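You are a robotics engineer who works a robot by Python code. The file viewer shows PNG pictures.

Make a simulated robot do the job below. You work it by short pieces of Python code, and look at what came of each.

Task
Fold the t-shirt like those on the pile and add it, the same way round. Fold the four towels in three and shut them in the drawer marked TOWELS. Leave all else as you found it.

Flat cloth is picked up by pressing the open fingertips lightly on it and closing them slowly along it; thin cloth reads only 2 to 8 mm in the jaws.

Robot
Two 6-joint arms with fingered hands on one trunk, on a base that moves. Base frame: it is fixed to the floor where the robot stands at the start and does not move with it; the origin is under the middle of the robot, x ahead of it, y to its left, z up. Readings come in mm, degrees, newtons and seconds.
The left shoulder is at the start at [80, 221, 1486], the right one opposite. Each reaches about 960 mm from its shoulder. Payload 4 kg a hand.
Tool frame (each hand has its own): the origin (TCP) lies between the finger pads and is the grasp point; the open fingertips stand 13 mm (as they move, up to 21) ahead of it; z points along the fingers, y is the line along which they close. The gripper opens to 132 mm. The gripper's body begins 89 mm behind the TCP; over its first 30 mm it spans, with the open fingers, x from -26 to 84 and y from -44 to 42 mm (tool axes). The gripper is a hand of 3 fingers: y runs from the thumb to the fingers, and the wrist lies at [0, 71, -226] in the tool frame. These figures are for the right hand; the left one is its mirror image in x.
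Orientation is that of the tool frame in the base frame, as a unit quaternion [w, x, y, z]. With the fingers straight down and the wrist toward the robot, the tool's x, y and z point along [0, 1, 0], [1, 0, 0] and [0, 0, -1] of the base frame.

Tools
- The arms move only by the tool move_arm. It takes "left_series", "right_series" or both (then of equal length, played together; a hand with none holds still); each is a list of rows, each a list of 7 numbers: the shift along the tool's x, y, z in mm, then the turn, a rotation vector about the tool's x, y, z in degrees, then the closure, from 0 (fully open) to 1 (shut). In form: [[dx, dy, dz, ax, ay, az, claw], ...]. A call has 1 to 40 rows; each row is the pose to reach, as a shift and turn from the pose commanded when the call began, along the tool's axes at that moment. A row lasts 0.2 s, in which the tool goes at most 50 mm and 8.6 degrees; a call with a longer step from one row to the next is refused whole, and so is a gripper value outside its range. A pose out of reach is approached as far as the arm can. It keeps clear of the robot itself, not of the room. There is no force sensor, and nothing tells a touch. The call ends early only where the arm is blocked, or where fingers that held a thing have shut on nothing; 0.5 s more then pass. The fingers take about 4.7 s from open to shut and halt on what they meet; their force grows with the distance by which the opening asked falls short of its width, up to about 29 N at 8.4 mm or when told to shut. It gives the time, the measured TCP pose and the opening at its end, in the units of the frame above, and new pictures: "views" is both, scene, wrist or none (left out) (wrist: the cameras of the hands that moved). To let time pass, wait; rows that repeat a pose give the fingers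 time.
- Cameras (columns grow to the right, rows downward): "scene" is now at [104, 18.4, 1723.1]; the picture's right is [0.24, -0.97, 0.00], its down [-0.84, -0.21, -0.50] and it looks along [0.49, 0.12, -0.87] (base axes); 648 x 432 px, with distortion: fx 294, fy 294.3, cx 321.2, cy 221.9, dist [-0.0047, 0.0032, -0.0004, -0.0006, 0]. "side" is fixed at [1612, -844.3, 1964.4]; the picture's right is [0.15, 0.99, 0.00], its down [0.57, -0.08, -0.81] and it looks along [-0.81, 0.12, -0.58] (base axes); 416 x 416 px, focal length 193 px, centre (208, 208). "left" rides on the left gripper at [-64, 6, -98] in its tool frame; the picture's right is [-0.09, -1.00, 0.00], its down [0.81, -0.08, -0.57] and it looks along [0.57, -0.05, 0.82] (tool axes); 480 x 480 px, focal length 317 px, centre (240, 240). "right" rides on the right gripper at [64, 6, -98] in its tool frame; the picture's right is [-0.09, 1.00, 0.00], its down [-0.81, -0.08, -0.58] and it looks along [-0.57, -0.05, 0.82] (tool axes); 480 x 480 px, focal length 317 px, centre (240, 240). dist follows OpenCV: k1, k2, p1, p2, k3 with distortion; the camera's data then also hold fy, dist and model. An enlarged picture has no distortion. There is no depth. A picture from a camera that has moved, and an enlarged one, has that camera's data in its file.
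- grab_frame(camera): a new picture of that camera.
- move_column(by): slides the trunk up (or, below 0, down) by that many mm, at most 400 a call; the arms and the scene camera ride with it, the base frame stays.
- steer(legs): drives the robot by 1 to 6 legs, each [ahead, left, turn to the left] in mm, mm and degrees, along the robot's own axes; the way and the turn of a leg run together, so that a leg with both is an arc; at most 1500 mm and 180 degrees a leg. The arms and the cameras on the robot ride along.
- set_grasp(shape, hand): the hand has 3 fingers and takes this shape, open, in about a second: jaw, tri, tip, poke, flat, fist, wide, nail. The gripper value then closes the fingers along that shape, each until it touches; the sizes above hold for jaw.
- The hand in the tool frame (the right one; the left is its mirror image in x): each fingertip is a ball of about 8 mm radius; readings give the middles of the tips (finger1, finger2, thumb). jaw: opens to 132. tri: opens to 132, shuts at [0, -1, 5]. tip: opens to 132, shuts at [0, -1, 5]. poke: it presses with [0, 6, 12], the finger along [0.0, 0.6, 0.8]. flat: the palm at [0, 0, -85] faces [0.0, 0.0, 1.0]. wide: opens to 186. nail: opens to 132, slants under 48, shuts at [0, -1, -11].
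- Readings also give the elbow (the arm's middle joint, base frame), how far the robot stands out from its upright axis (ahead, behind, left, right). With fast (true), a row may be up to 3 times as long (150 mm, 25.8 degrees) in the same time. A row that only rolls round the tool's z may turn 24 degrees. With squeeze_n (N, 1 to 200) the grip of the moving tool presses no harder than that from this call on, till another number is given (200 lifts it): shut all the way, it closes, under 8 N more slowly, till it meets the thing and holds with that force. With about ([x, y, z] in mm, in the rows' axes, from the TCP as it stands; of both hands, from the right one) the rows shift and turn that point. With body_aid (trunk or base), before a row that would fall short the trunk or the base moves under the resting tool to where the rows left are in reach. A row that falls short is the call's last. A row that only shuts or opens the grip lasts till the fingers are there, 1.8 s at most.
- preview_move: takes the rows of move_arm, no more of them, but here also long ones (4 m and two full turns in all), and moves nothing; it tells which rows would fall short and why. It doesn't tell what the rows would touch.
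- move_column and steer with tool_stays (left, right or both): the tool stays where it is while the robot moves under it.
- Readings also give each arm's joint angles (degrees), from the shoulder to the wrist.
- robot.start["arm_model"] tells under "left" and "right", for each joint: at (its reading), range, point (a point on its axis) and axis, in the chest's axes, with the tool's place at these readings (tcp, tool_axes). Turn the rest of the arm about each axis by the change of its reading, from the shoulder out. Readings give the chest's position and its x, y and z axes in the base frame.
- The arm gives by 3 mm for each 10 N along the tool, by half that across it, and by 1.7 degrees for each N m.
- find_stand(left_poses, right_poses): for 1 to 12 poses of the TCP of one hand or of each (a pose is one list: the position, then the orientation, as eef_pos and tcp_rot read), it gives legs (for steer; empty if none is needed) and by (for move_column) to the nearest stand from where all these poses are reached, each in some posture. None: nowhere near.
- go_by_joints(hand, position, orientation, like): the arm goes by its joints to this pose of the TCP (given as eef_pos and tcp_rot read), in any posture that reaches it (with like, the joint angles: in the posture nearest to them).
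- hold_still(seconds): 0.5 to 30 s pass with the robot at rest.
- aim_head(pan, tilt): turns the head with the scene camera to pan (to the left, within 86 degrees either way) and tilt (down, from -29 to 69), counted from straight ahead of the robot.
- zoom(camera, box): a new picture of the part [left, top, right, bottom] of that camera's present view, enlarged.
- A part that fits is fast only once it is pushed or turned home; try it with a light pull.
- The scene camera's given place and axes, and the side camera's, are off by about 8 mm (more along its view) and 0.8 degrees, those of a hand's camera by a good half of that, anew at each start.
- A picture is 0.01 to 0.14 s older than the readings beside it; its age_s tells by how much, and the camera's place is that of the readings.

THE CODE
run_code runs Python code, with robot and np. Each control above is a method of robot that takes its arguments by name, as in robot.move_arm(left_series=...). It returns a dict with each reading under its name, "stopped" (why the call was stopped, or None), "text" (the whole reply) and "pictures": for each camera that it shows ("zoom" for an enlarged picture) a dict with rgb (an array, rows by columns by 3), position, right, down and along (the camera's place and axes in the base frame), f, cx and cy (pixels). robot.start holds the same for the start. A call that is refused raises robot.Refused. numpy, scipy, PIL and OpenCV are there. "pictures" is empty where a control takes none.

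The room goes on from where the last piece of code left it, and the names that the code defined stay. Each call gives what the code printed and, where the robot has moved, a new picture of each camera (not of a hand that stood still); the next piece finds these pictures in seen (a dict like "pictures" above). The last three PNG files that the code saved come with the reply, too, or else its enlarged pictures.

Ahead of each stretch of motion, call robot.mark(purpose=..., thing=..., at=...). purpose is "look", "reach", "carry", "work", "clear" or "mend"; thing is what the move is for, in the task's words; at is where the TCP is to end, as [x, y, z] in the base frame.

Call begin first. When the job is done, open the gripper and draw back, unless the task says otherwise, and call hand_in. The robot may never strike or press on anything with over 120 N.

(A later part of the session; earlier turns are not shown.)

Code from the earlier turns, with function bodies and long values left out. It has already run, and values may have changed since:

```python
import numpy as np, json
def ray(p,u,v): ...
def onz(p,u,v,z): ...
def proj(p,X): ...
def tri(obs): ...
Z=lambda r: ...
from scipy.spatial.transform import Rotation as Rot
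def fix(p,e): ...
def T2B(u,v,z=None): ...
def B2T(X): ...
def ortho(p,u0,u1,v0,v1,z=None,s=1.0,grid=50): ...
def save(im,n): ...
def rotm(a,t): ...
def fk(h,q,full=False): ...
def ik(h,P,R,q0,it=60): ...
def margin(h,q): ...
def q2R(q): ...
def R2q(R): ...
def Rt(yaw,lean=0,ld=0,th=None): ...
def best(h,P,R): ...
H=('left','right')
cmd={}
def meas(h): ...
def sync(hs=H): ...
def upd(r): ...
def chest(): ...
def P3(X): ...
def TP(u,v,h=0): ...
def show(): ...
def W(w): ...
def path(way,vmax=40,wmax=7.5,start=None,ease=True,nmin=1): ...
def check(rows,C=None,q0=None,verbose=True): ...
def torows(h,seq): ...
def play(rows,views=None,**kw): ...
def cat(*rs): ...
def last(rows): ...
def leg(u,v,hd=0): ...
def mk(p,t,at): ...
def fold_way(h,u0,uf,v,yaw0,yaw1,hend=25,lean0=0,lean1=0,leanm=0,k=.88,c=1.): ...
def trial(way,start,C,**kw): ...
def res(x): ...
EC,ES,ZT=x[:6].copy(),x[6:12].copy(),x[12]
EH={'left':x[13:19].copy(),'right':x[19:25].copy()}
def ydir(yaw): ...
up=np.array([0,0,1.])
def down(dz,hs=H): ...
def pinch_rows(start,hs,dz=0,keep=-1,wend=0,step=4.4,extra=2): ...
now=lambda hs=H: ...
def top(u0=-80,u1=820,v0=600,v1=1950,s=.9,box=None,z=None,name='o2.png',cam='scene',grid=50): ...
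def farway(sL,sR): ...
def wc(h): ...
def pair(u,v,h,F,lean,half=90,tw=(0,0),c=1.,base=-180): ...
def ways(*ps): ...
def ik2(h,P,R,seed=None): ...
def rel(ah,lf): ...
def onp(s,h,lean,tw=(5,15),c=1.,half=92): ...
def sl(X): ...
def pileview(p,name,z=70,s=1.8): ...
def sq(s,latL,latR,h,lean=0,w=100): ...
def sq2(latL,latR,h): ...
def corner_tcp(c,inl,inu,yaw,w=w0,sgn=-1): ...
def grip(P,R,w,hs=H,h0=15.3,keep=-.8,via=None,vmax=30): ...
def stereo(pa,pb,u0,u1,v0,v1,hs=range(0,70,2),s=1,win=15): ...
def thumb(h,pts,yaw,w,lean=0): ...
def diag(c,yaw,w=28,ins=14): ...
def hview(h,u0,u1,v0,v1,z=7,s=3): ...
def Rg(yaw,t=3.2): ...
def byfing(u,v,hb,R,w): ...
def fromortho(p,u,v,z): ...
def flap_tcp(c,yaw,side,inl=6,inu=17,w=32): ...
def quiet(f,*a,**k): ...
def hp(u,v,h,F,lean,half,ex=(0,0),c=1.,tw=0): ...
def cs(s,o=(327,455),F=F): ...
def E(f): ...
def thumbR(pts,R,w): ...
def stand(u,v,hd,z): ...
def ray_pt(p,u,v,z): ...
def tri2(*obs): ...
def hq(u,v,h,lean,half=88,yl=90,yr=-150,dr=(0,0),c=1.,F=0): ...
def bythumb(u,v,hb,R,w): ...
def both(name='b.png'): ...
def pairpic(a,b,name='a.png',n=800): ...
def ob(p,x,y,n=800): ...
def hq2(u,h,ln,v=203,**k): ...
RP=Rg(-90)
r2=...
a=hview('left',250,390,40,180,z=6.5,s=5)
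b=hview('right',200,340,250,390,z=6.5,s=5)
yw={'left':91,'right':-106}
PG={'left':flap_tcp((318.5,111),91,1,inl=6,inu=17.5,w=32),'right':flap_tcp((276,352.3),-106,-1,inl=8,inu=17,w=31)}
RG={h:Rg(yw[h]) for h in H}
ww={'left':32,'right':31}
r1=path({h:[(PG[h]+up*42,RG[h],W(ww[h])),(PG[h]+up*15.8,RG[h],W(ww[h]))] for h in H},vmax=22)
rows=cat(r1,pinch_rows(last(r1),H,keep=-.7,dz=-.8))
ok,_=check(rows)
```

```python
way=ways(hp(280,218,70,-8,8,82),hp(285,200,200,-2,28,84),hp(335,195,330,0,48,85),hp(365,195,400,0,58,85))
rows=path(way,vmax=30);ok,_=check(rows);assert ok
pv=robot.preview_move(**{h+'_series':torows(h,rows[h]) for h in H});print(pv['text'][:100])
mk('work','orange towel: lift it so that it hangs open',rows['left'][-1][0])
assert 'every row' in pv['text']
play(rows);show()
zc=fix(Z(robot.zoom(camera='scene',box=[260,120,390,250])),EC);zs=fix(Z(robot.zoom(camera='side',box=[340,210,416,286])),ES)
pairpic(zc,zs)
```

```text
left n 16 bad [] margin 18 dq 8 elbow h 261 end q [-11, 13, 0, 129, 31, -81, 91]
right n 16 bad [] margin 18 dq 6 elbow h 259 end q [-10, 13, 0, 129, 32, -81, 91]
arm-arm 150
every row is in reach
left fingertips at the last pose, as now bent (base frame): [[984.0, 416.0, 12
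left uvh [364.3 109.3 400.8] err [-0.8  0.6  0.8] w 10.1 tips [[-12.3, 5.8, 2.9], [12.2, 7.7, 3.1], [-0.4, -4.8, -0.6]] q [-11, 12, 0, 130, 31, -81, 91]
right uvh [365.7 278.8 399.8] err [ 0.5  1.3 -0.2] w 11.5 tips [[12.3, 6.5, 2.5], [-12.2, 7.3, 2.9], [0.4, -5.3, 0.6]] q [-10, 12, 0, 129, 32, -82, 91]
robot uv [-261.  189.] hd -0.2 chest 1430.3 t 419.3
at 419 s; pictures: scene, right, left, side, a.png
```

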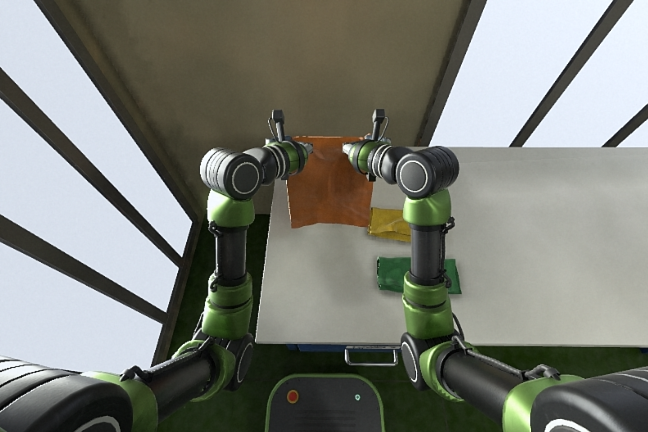

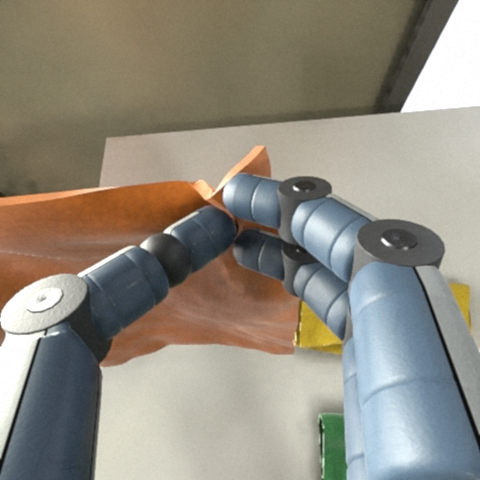

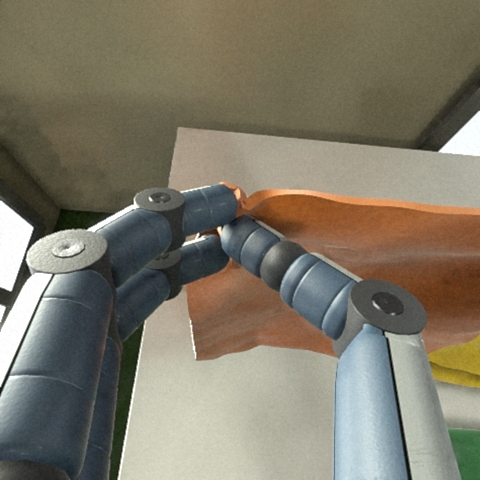

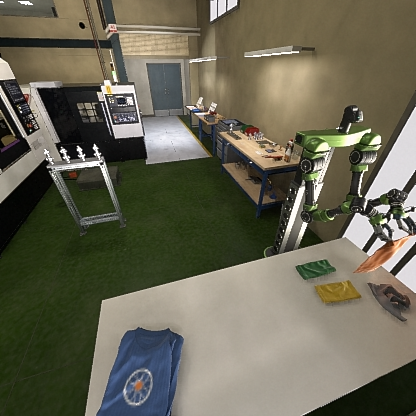

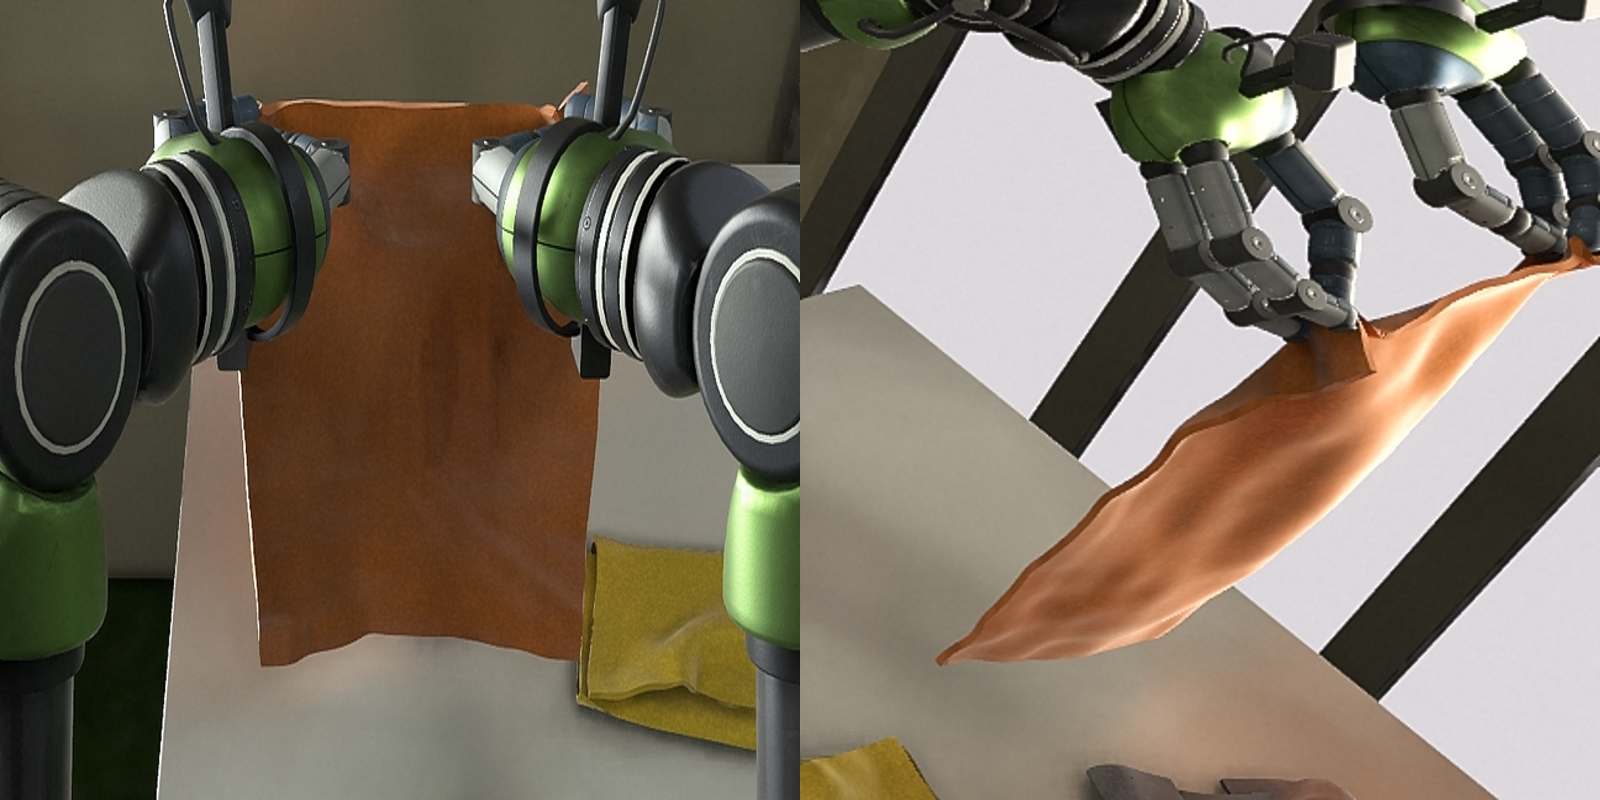

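```python
print('right',tri2(ob(zc,580,661),ob(zs,140,662)))
Xb=tri([ob(zc,580,661),ob(zs,140,662)])[0];hb=P3(Xb)[2]
ht=400-(hb-4);print('touch at',ht)
way=ways(hp(380,195,ht+18,0,54,85),hp(352,195,ht-4,0,52,85),hp(305,195,ht-30,0,48,85),hp(245,195,ht-75,0,42,85),hp(170,195,ht-145,0,34,85),hp(105,195,112,0,25,85))
rows=path(way,vmax=24);ok,_=check(rows);assert ok and 300<ht<350
pv=robot.preview_move(**{h+'_series':torows(h,rows[h]) for h in H});assert 'every row' in pv['text'],pv['text']
mk('work','orange towel: lay it out flat',rows['left'][-1][0])
play(rows);show()
pO=top(20,420,0,400,2.2,name='a.png',grid=20,z=ZT+6.5)
pO2=top(20,420,0,400,2.2,name='b.png',grid=20,cam='side',z=ZT+6.5)
```

```text
right (array([334.2, 325.2,  79.3]), [1.7, 1.7])
touch at 324.7418866925508
left n 20 bad [] margin 13 dq 3 elbow h 256 end q [-20, -28, 0, 129, 32, -68, 98]
right n 20 bad [] margin 13 dq 3 elbow h 256 end q [-18, -28, 0, 130, 33, -69, 96]
arm-arm 170
left uvh [104.4 110.2 111.4] err [-0.6 -0.3 -0.6] w 9.4 tips [[-12.3, 5.8, 2.9], [12.2, 7.7, 3.1], [-0.4, -4.8, -0.6]] q [-20, -28, 0, 130, 32, -68, 98]
right uvh [103.8 280.6 112.3] err [-1.1 -0.8  0.3] w 11.2 tips [[11.7, 6.9, 1.5], [-12.2, 7.3, 2.9], [0.4, -5.3, 0.6]] q [-18, -28, 0, 130, 33, -70, 96]
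robot uv [-261.  189.] hd -0.2 chest 1430.3 t 425.7
at 426 s; pictures: scene, right, left, side, a.png, b.png
```

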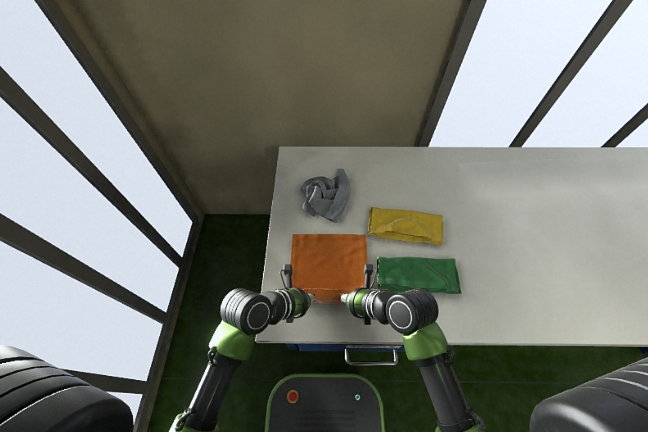

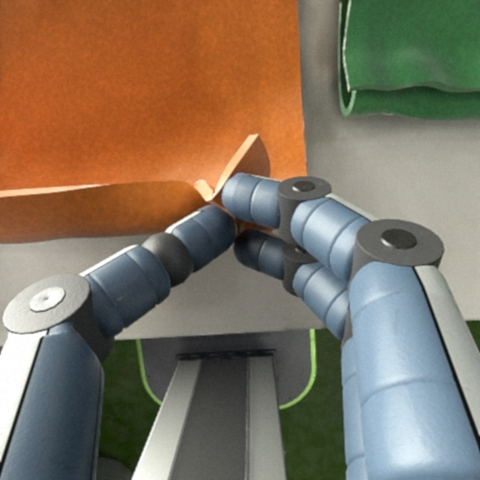

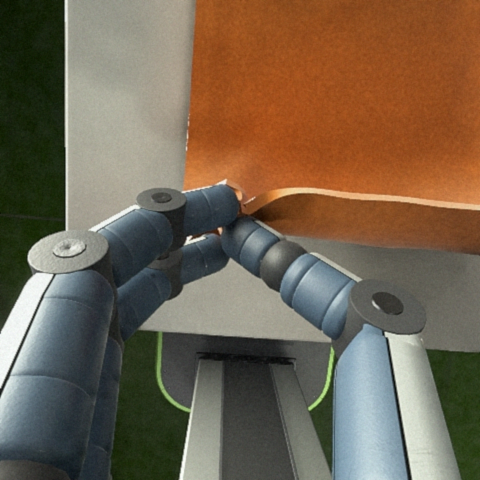

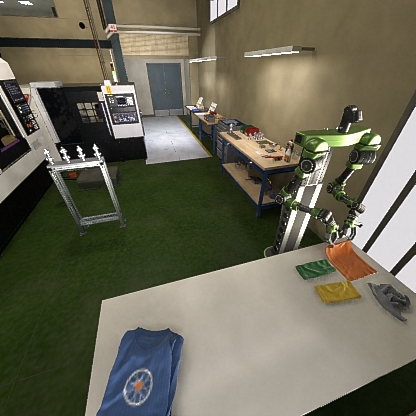

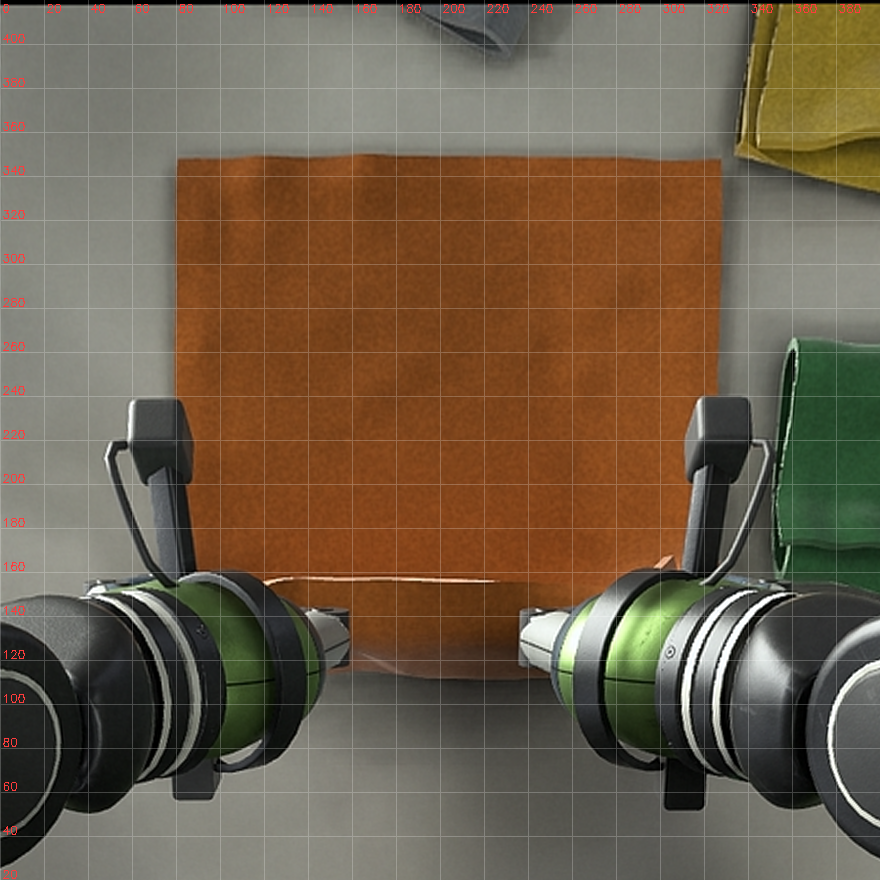

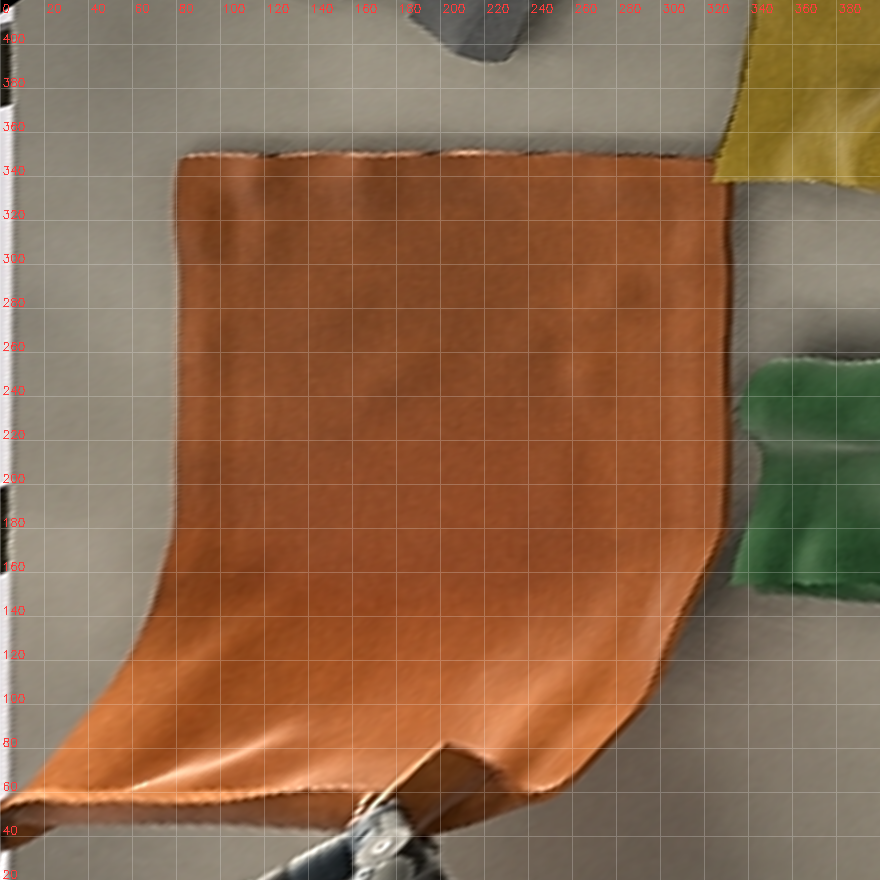

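```python
def hg(u,v,h,lean,half,F=0):
    d=hp(u,v,h,F,lean,half)
    return {k:(d[k][0],d[k][1]@Rt(0).T@Rg(0),1.) for k in H}
way=ways(hp(126,197,101,0,22,85),hp(160,199,85,0,16,86),hp(190,200,55,0,8,86),hg(201,200,31,0,86))
rows=path(way,vmax=18);ok,_=check(rows);assert ok
print(np.degrees(Rot.from_matrix(rows['left'][-1][1].T@Rg(90)).magnitude()))
mk('work','orange towel: fold the near third over',rows['left'][-1][0])
play(rows);show()
pO=top(20,420,0,400,2.2,name='a.png',grid=20,z=ZT+8);both()
```

```text
left n 10 bad [] margin 19 dq 5 elbow h 257 end q [-12, 2, 0, 95, 36, -88, 104]
right n 10 bad [] margin 19 dq 5 elbow h 256 end q [-10, 1, 0, 95, 36, -89, 102]
arm-arm 161
9.188533000849906e-16
left uvh [200.9 114.3  30.7] err [-0.  -0.3 -0.3] w 6.5 tips [[-12.3, 5.8, 2.9], [12.0, 7.2, 4.1], [0.5, -3.8, 0.3]] q [-13, 1, 0, 96, 36, -87, 104]
right uvh [200.1 286.3  31.1] err [-0.8 -0.4  0.1] w 10.1 tips [[12.4, 6.1, 2.2], [-12.2, 7.3, 2.9], [0.4, -5.3, 0.6]] q [-10, 1, 0, 96, 36, -90, 102]
robot uv [-261.  189.] hd -0.2 chest 1430.3 t 428.7
at 429 s; pictures: scene, right, left, side, a.png, b.png
```

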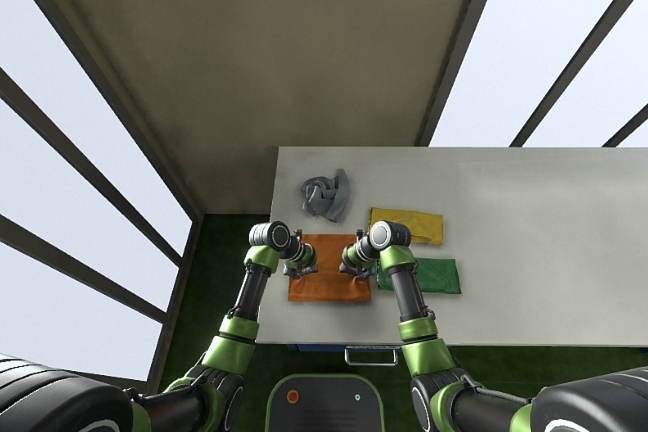

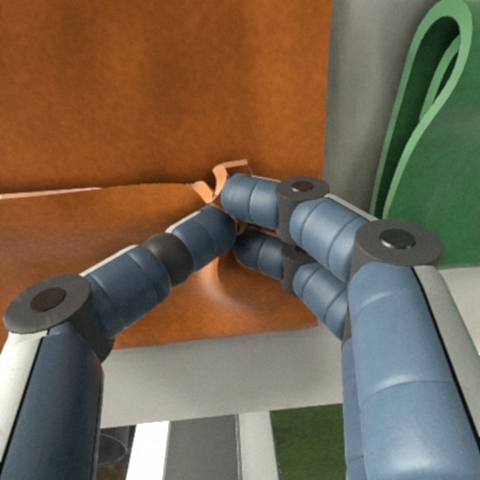

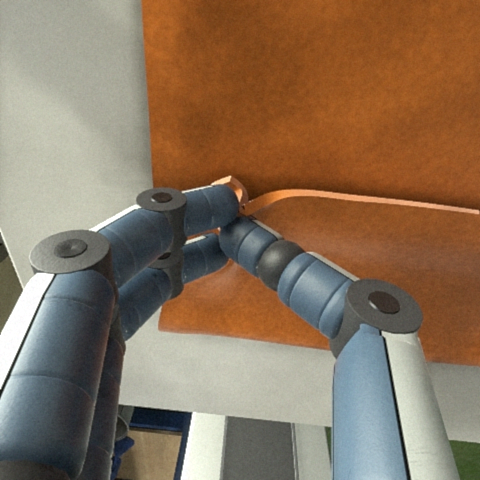

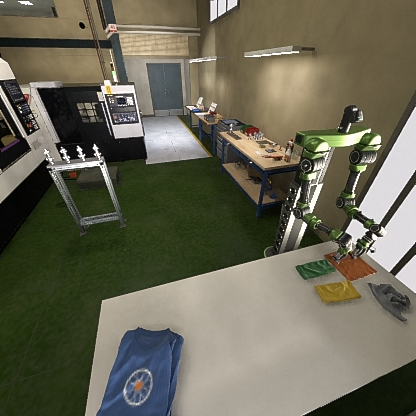

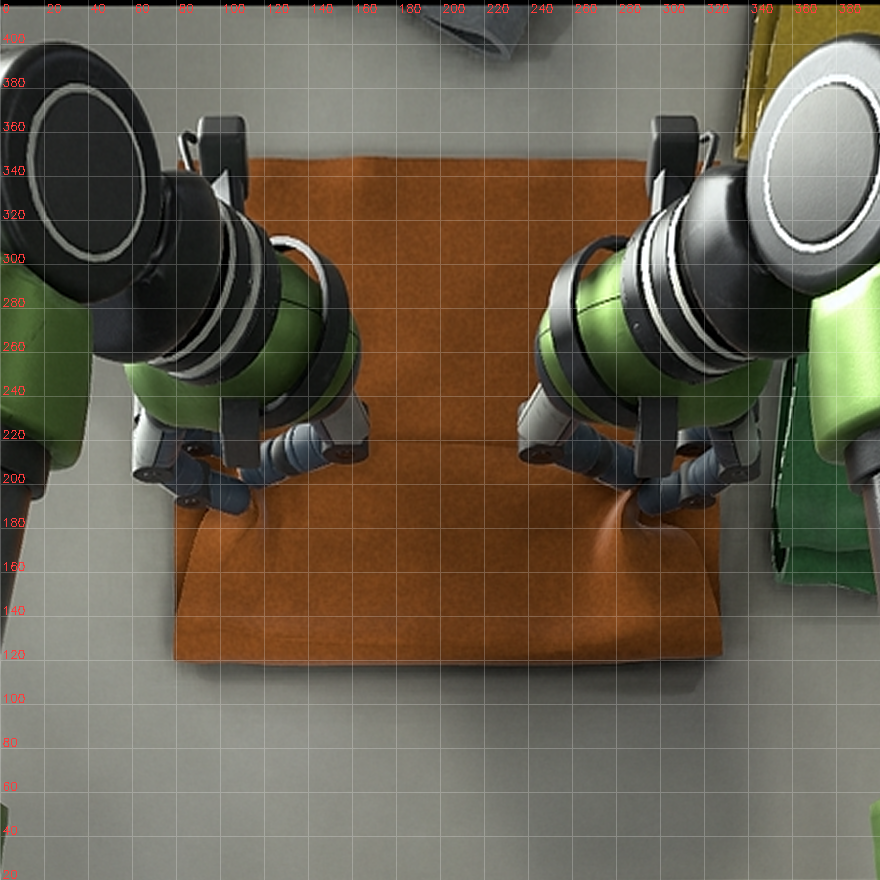

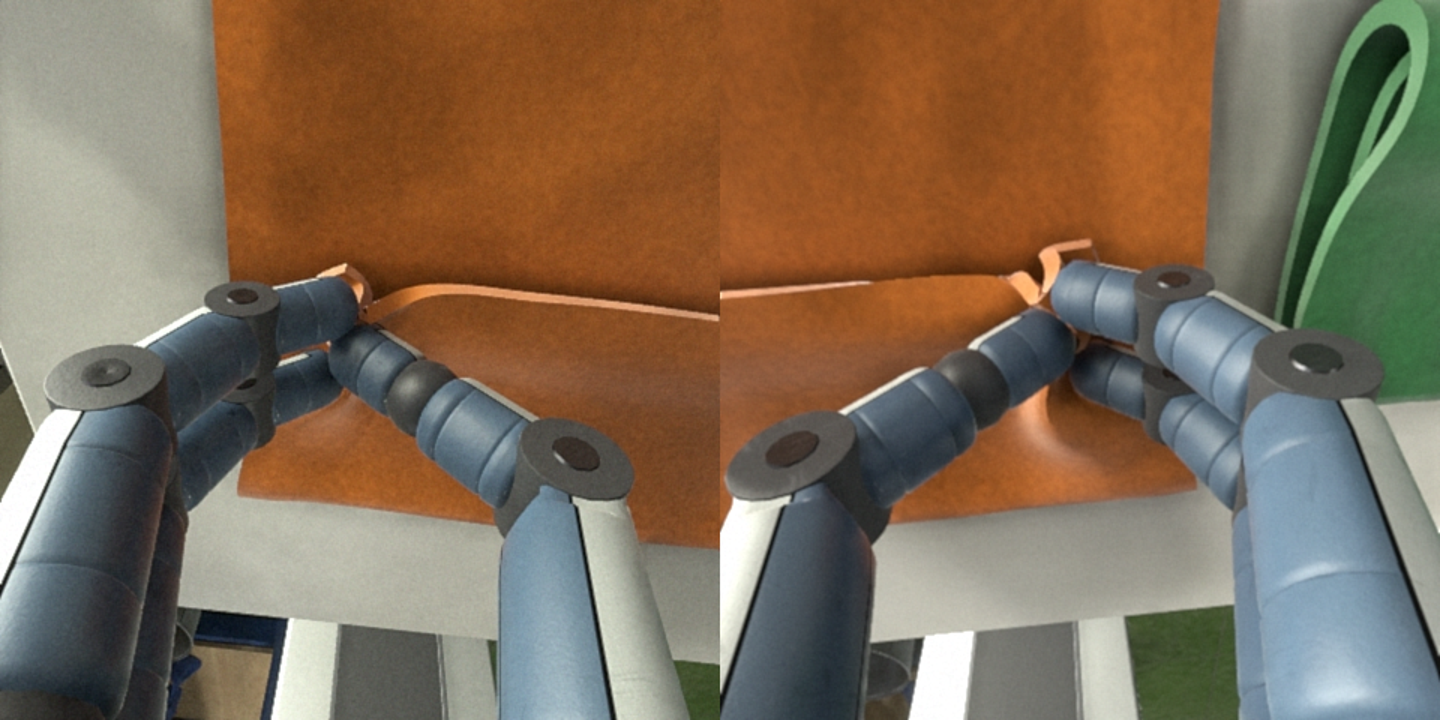

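```python
def laydown(yw,h0=23.8,wend=32):
    P0={h:cmd[h][0]-up*(P3(cmd[h][0])[2]-h0) for h in H}
    r1=path({h:[(P0[h],cmd[h][1],1.)] for h in H},nmin=2)
    ws=list(np.arange(10,wend+.1,4.4))+[wend]
    return cat(r1,{h:[(P0[h]+ydir(yw[h])*(w-8)/2*0.9,cmd[h][1],W(w)) for w in ws] for h in H})
yw={'left':90,'right':-90}
r2=laydown(yw)
PG={'left':flap_tcp((349,80),90,1,inl=6,inu=17.5,w=32),'right':flap_tcp((348,328),-90,-1,inl=7,inu=17.5,w=32)}
r3=path({h:[(last(r2)[h][0]+up*26,cmd[h][1],W(32)),(PG[h]+up*55-ydir(0)*45,Rg(yw[h]),W(32)),(PG[h]+up*46,Rg(yw[h]),W(32))] for h in H},start=last(r2),vmax=26)
rows=cat(r2,r3);ok,_=check(rows);assert ok
play(r2)
mk('reach','orange towel: far corners',PG['left']+up*16)
play(r3);show()
pO=top(20,420,0,400,2.2,name='a.png',grid=20,z=ZT+8)
a=hview('left',260,400,30,170,z=6.5,s=5);b=hview('right',260,400,240,380,z=6.5,s=5)
save(np.hstack([a,b]),'b.png')
```

```text
left n 19 bad [] margin 24 dq 5 elbow h 259 end q [-9, 22, 0, 70, 36, -86, 99]
right n 19 bad [] margin 22 dq 5 elbow h 259 end q [-7, 22, 0, 71, 37, -88, 97]
arm-arm 161
left uvh [331.9 110.3  46.9] err [0.3 0.3 0.9] w 32.0 tips [[-11.9, 24.2, 4.8], [12.1, 22.8, 4.9], [0.2, -24.5, 3.8]] q [-9, 21, 0, 72, 36, -87, 99]
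right uvh [330.  296.3  46.2] err [-0.5  0.1  0.2] w 30.6 tips [[11.9, 24.5, 5.2], [-11.7, 24.2, 6.3], [-0.2, -25.0, 4.1]] q [-7, 21, 0, 72, 36, -89, 97]
robot uv [-261.  189.] hd -0.2 chest 1430.3 t 433.8
at 434 s; pictures: scene, right, left, side, a.png, b.png
```

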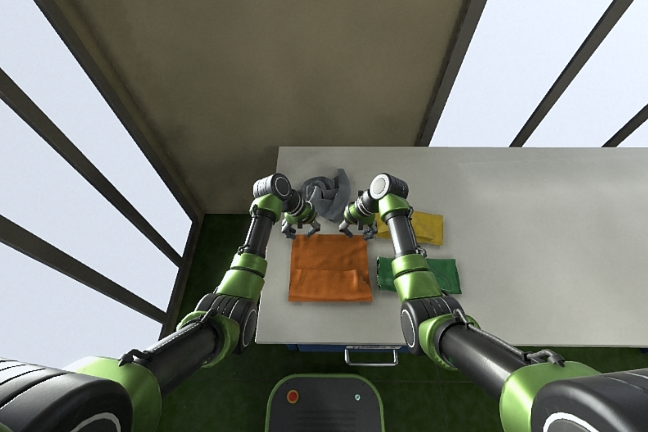

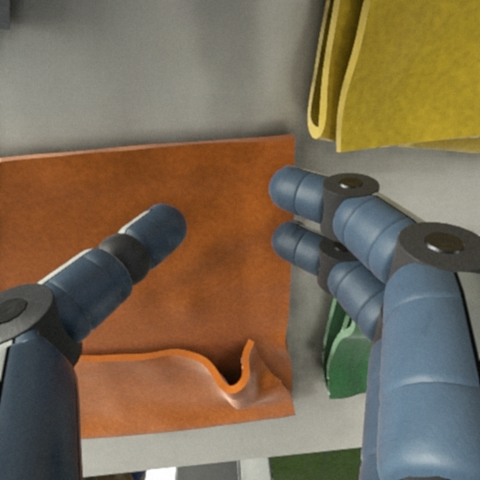

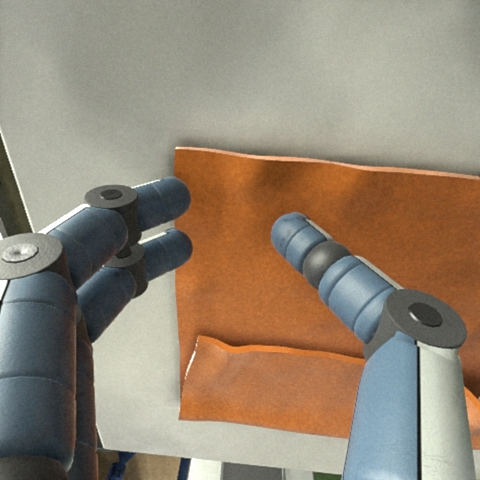

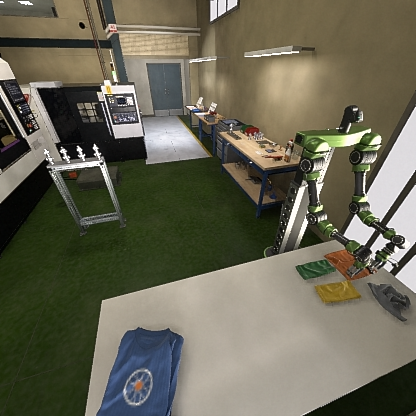

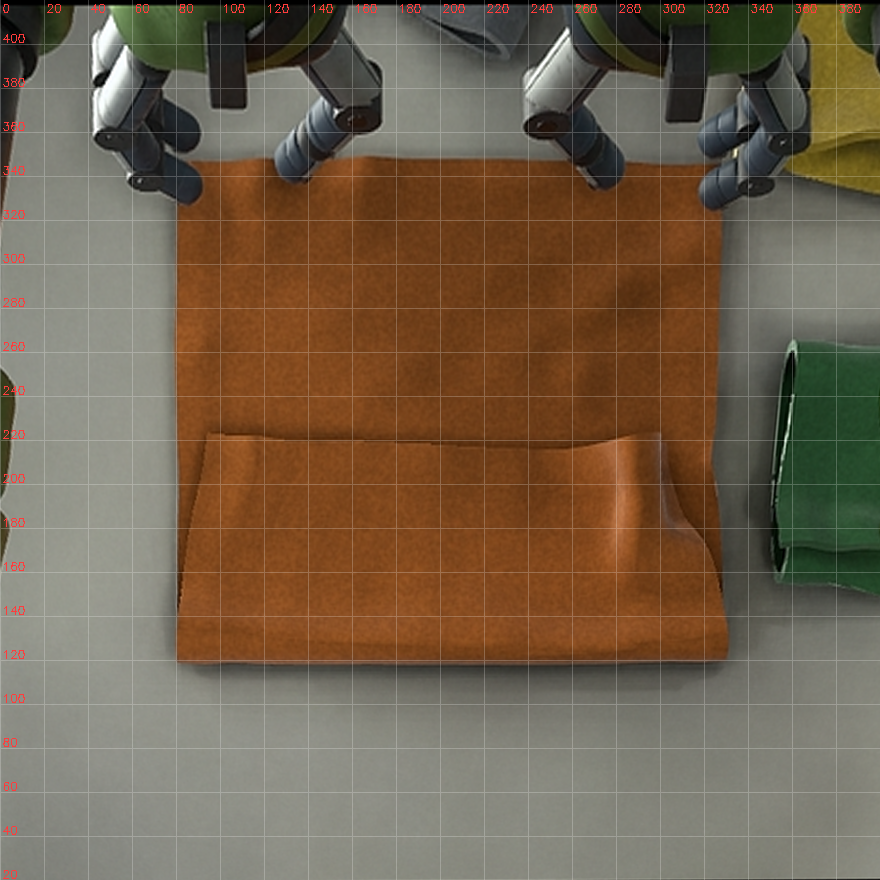

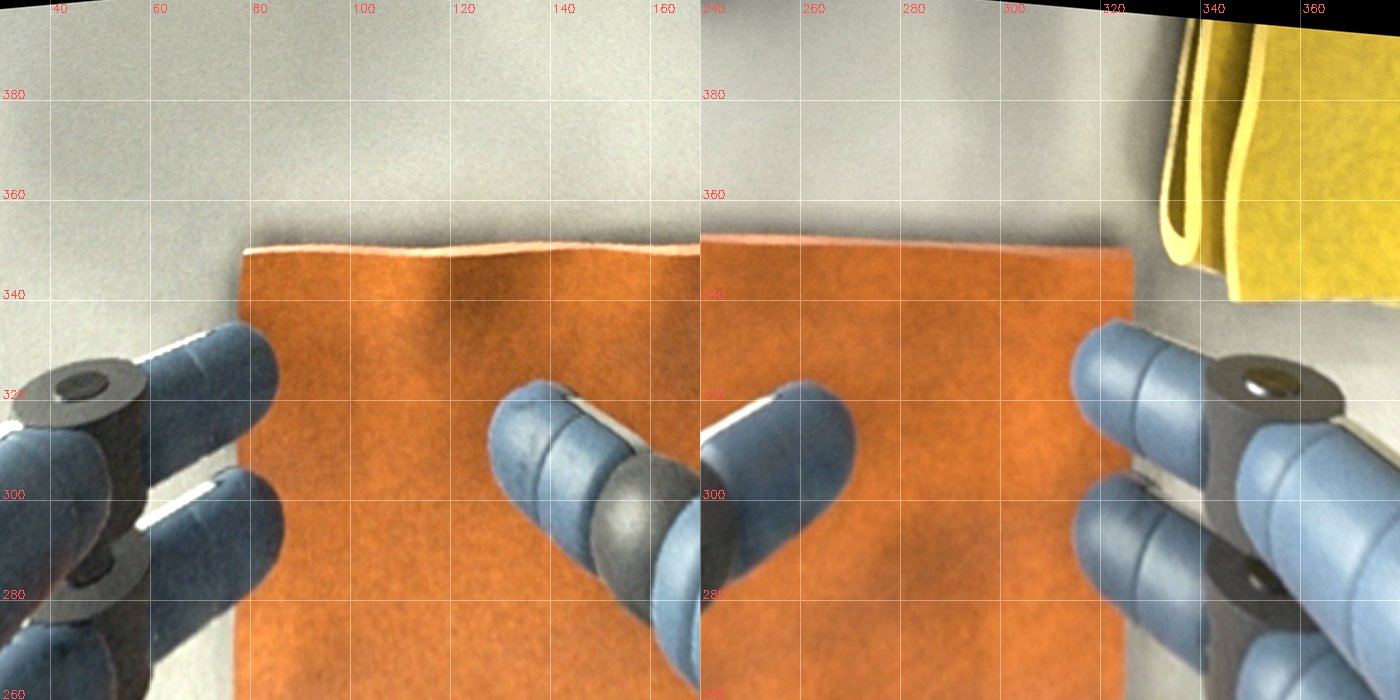

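```python
zr=fix(Z(robot.zoom(camera='right',box=[170,310,300,440])),EH['right'])
zs=fix(Z(robot.zoom(camera='side',box=[322,244,354,276])),ES)
zc=fix(Z(robot.zoom(camera='scene',box=[330,255,390,295])),EC)
pairpic(zr,zs,'a.png');pairpic(zc,zc,'b.png')
```

```text
at 434 s; pictures: a.png, b.png
```

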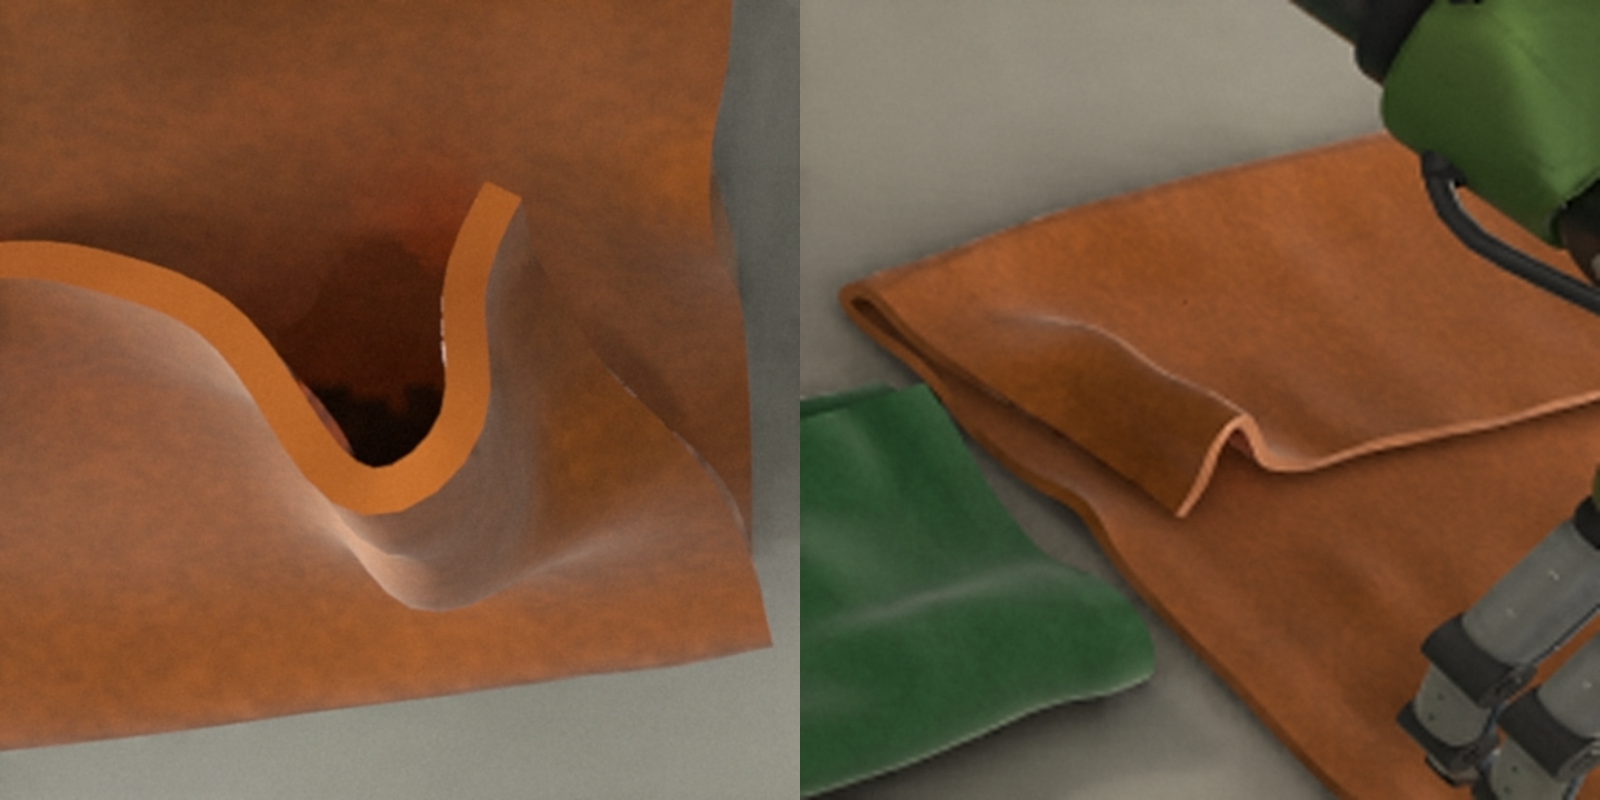

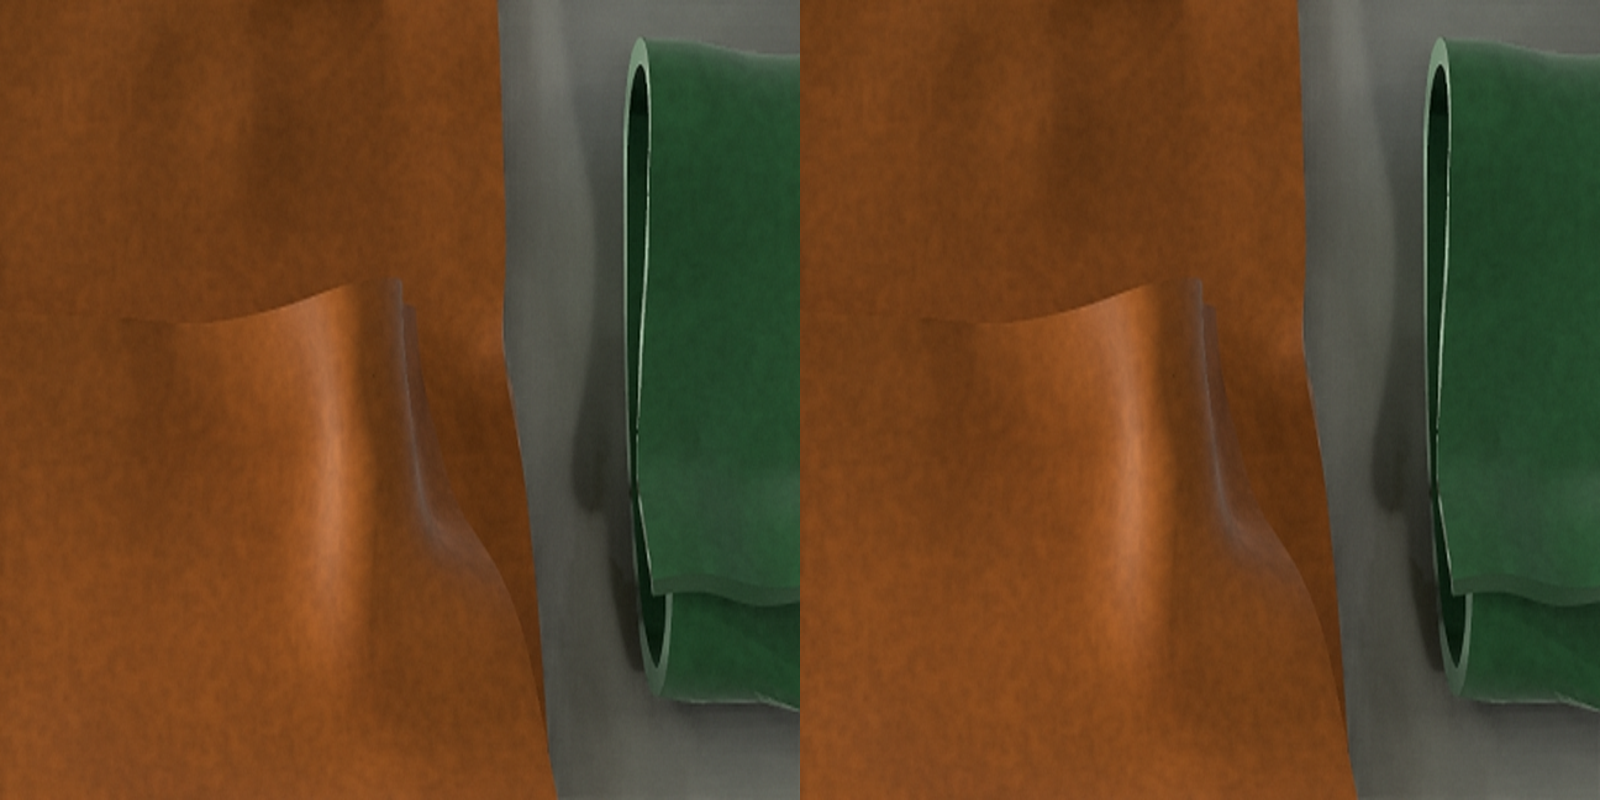

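```python
PG={'left':flap_tcp((349.5,78.7),90,1,inl=6,inu=17.5,w=32),'right':flap_tcp((348.5,326.7),-90,-1,inl=6.5,inu=17.5,w=32)}
r1=path({h:[(PG[h]+up*15.8,Rg(yw[h]),W(32))] for h in H},vmax=16)
rows=cat(r1,pinch_rows(last(r1),H,keep=-.7,dz=-.8));ok,_=check(rows);assert ok
play(rows);show();both()
for e in (4,8,12):
    way=ways(hp(319,203,55,0,10,85,(-e*.2,e*.2)),hp(270,203,94,0,35,86,(-e*.6,e*.6)),hp(210,203,92,0,60,87,(-e*.9,e*.9)),hp(174,203,66,0,73,87,(-e,e)),hp(164,203,52,0,75,87,(-e,e)))
    rows=path(way,vmax=25,wmax=6);check(rows)
```

```text
left n 14 bad [] margin 29 dq 2 elbow h 300 end q [-10, 23, 0, 64, 37, -81, 96]
right n 14 bad [] margin 27 dq 2 elbow h 298 end q [-8, 22, 0, 65, 37, -83, 94]
arm-arm 156
left uvh [332.7 118.5  16.7] err [0.6 0.6 1.7] w 12.6 tips [[-12.3, 9.9, 2.2], [11.6, 6.9, 2.0], [0.1, -5.1, -0.6]] q [-10, 22, 0, 65, 36, -81, 96]
right uvh [330.6 286.1  16.4] err [-0.3 -0.2  1.4] w 7.2 tips [[11.3, 2.9, 0.1], [-11.4, 5.3, 2.7], [0.2, -0.7, -1.9]] q [-8, 22, 0, 66, 36, -84, 95]
robot uv [-261.  189.] hd -0.2 chest 1430.3 t 436.8
left n 15 bad [] margin 33 dq 28 elbow h 257 end q [-24, -29, 0, 95, 120, -24, -27]
right n 15 bad [] margin 31 dq 24 elbow h 256 end q [-16, -30, 0, 95, 110, -31, -20]
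arm-arm 158
left n 16 bad [] margin 32 dq 22 elbow h 256 end q [-18, -29, 0, 94, 108, -32, -19]
right n 16 bad [] margin 31 dq 19 elbow h 256 end q [-9, -30, 0, 95, 102, -40, -15]
arm-arm 158
left n 16 bad [] margin 32 dq 18 elbow h 256 end q [-12, -29, 0, 94, 101, -41, -14]
right n 16 bad [] margin 30 dq 16 elbow h 256 end q [-3, -29, 0, 94, 96, -49, -13]
arm-arm 158
at 437 s; pictures: scene, right, left, side, b.png
```

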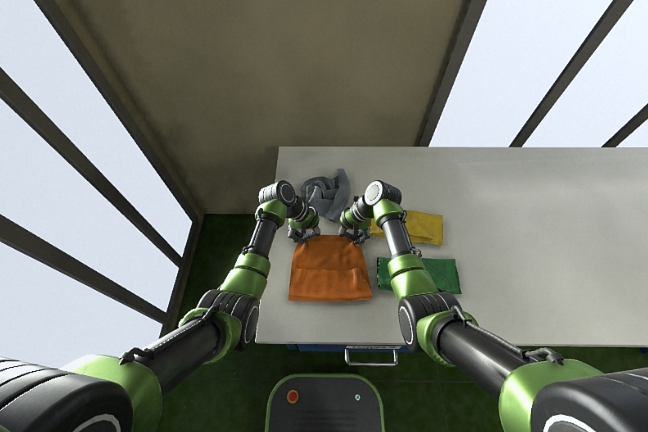

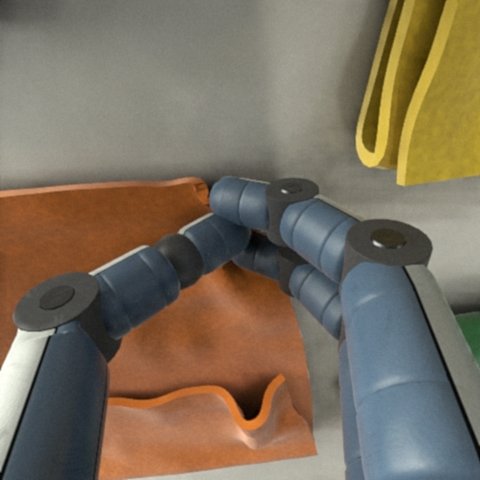

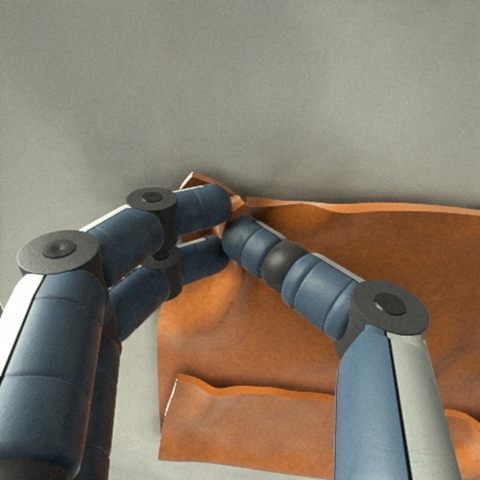

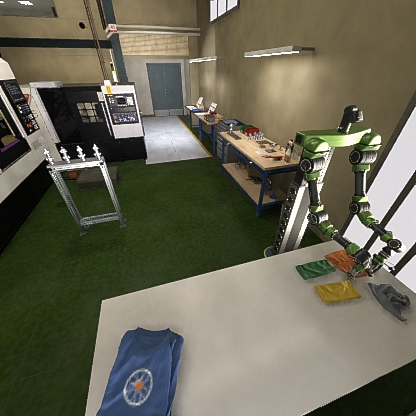

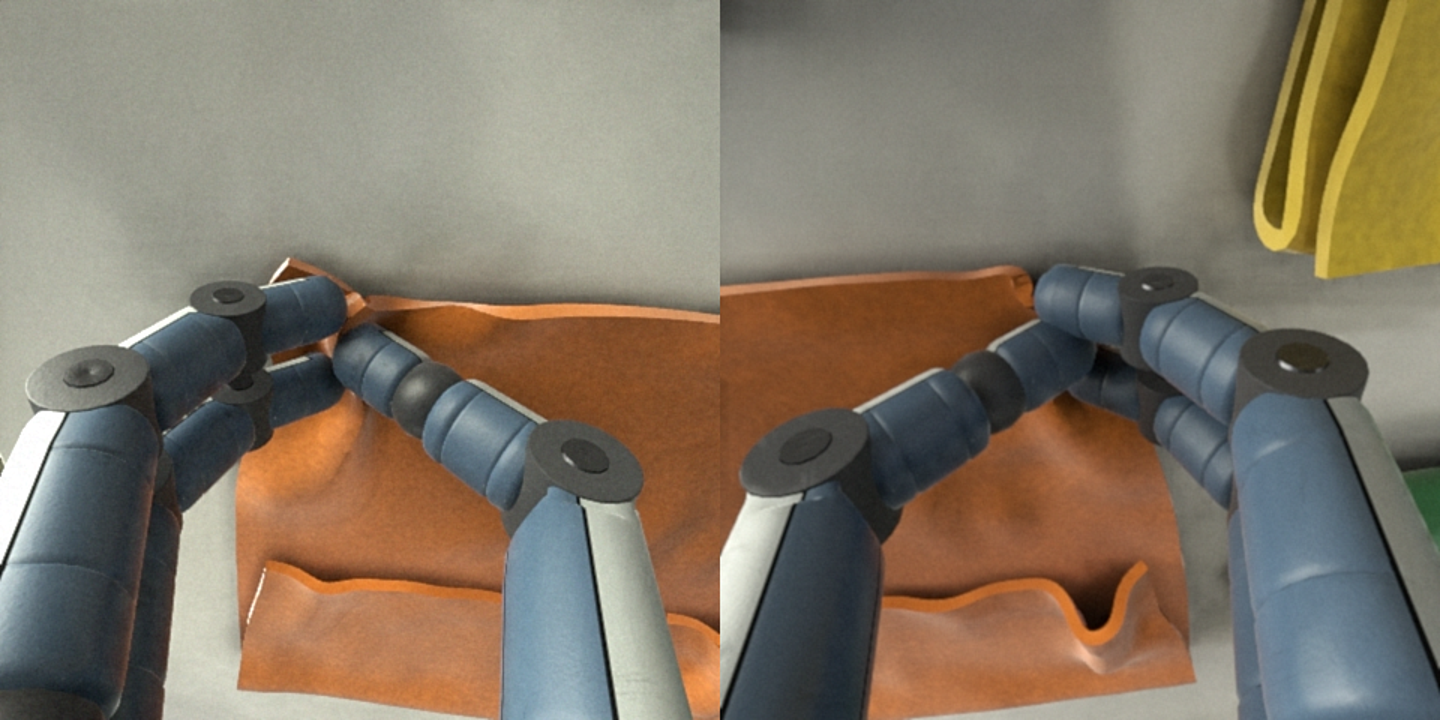

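```python
rows=path(ways(hp(328,202.5,34,0,4,84)),vmax=10);ok,_=check(rows);assert ok
mk('work','orange towel: fold the far third over',TP(164,116,52))
play(rows);show();both()
zs=fix(Z(robot.zoom(camera='side',box=[335,245,385,295])),ES);zr=fix(Z(robot.zoom(camera='right',box=[130,120,370,360])),EH['right']);pairpic(zr,zs)
```

```text
left n 4 bad [] margin 33 dq 3 elbow h 291 end q [-9, 19, 0, 72, 39, -82, 95]
right n 4 bad [] margin 31 dq 3 elbow h 290 end q [-7, 19, 0, 73, 39, -84, 93]
arm-arm 158
STOPPED stopped in row 4 (left hand): the held thing left the tool; the commanded pose is now the measured one
clock: 438.6
left_eef_pos: [943.1, 392.5, 831.9]
left_tcp_rot: [0.037, -0.079, 0.996, 0.002]
left_gripper_width: 0.0
left_shape: jaw
left_fingertips: [[-11.9, 6.1, 4.6], [12.6, 6.3, 4.6], [0.5, -5.0, 3.8]]
left_joint angles: [-8.8, 18.1, 0.0, 73.6, 39.2, -82.1, 95.4]
left_elbow: [569.0, 460.0, 1086.0]
right_eef_pos: [967.8, 226.5, 831.1]
right_tcp_rot: [-0.001, 0.996, 0.078, 0.032]
right_gripper_w
left uvh [328.8 118.5  34.6] err [0. 0. 0.] w 0.0 tips [[-11.9, 6.1, 4.6], [12.6, 6.3, 4.6], [0.5, -5.0, 3.8]] q [-9, 18, 0, 74, 39, -82, 95]
right uvh [327.7 286.3  33.8] err [0. 0. 0.] w 5.8 tips [[11.6, 1.3, 1.1], [-11.5, 4.7, 3.4], [0.2, -0.7, -1.9]] q [-7, 18, 0, 74, 39, -84, 94]
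robot uv [-261.  189.] hd -0.2 chest 1430.3 t 438.6
at 439 s; pictures: scene, right, left, side, b.png, a.png
```

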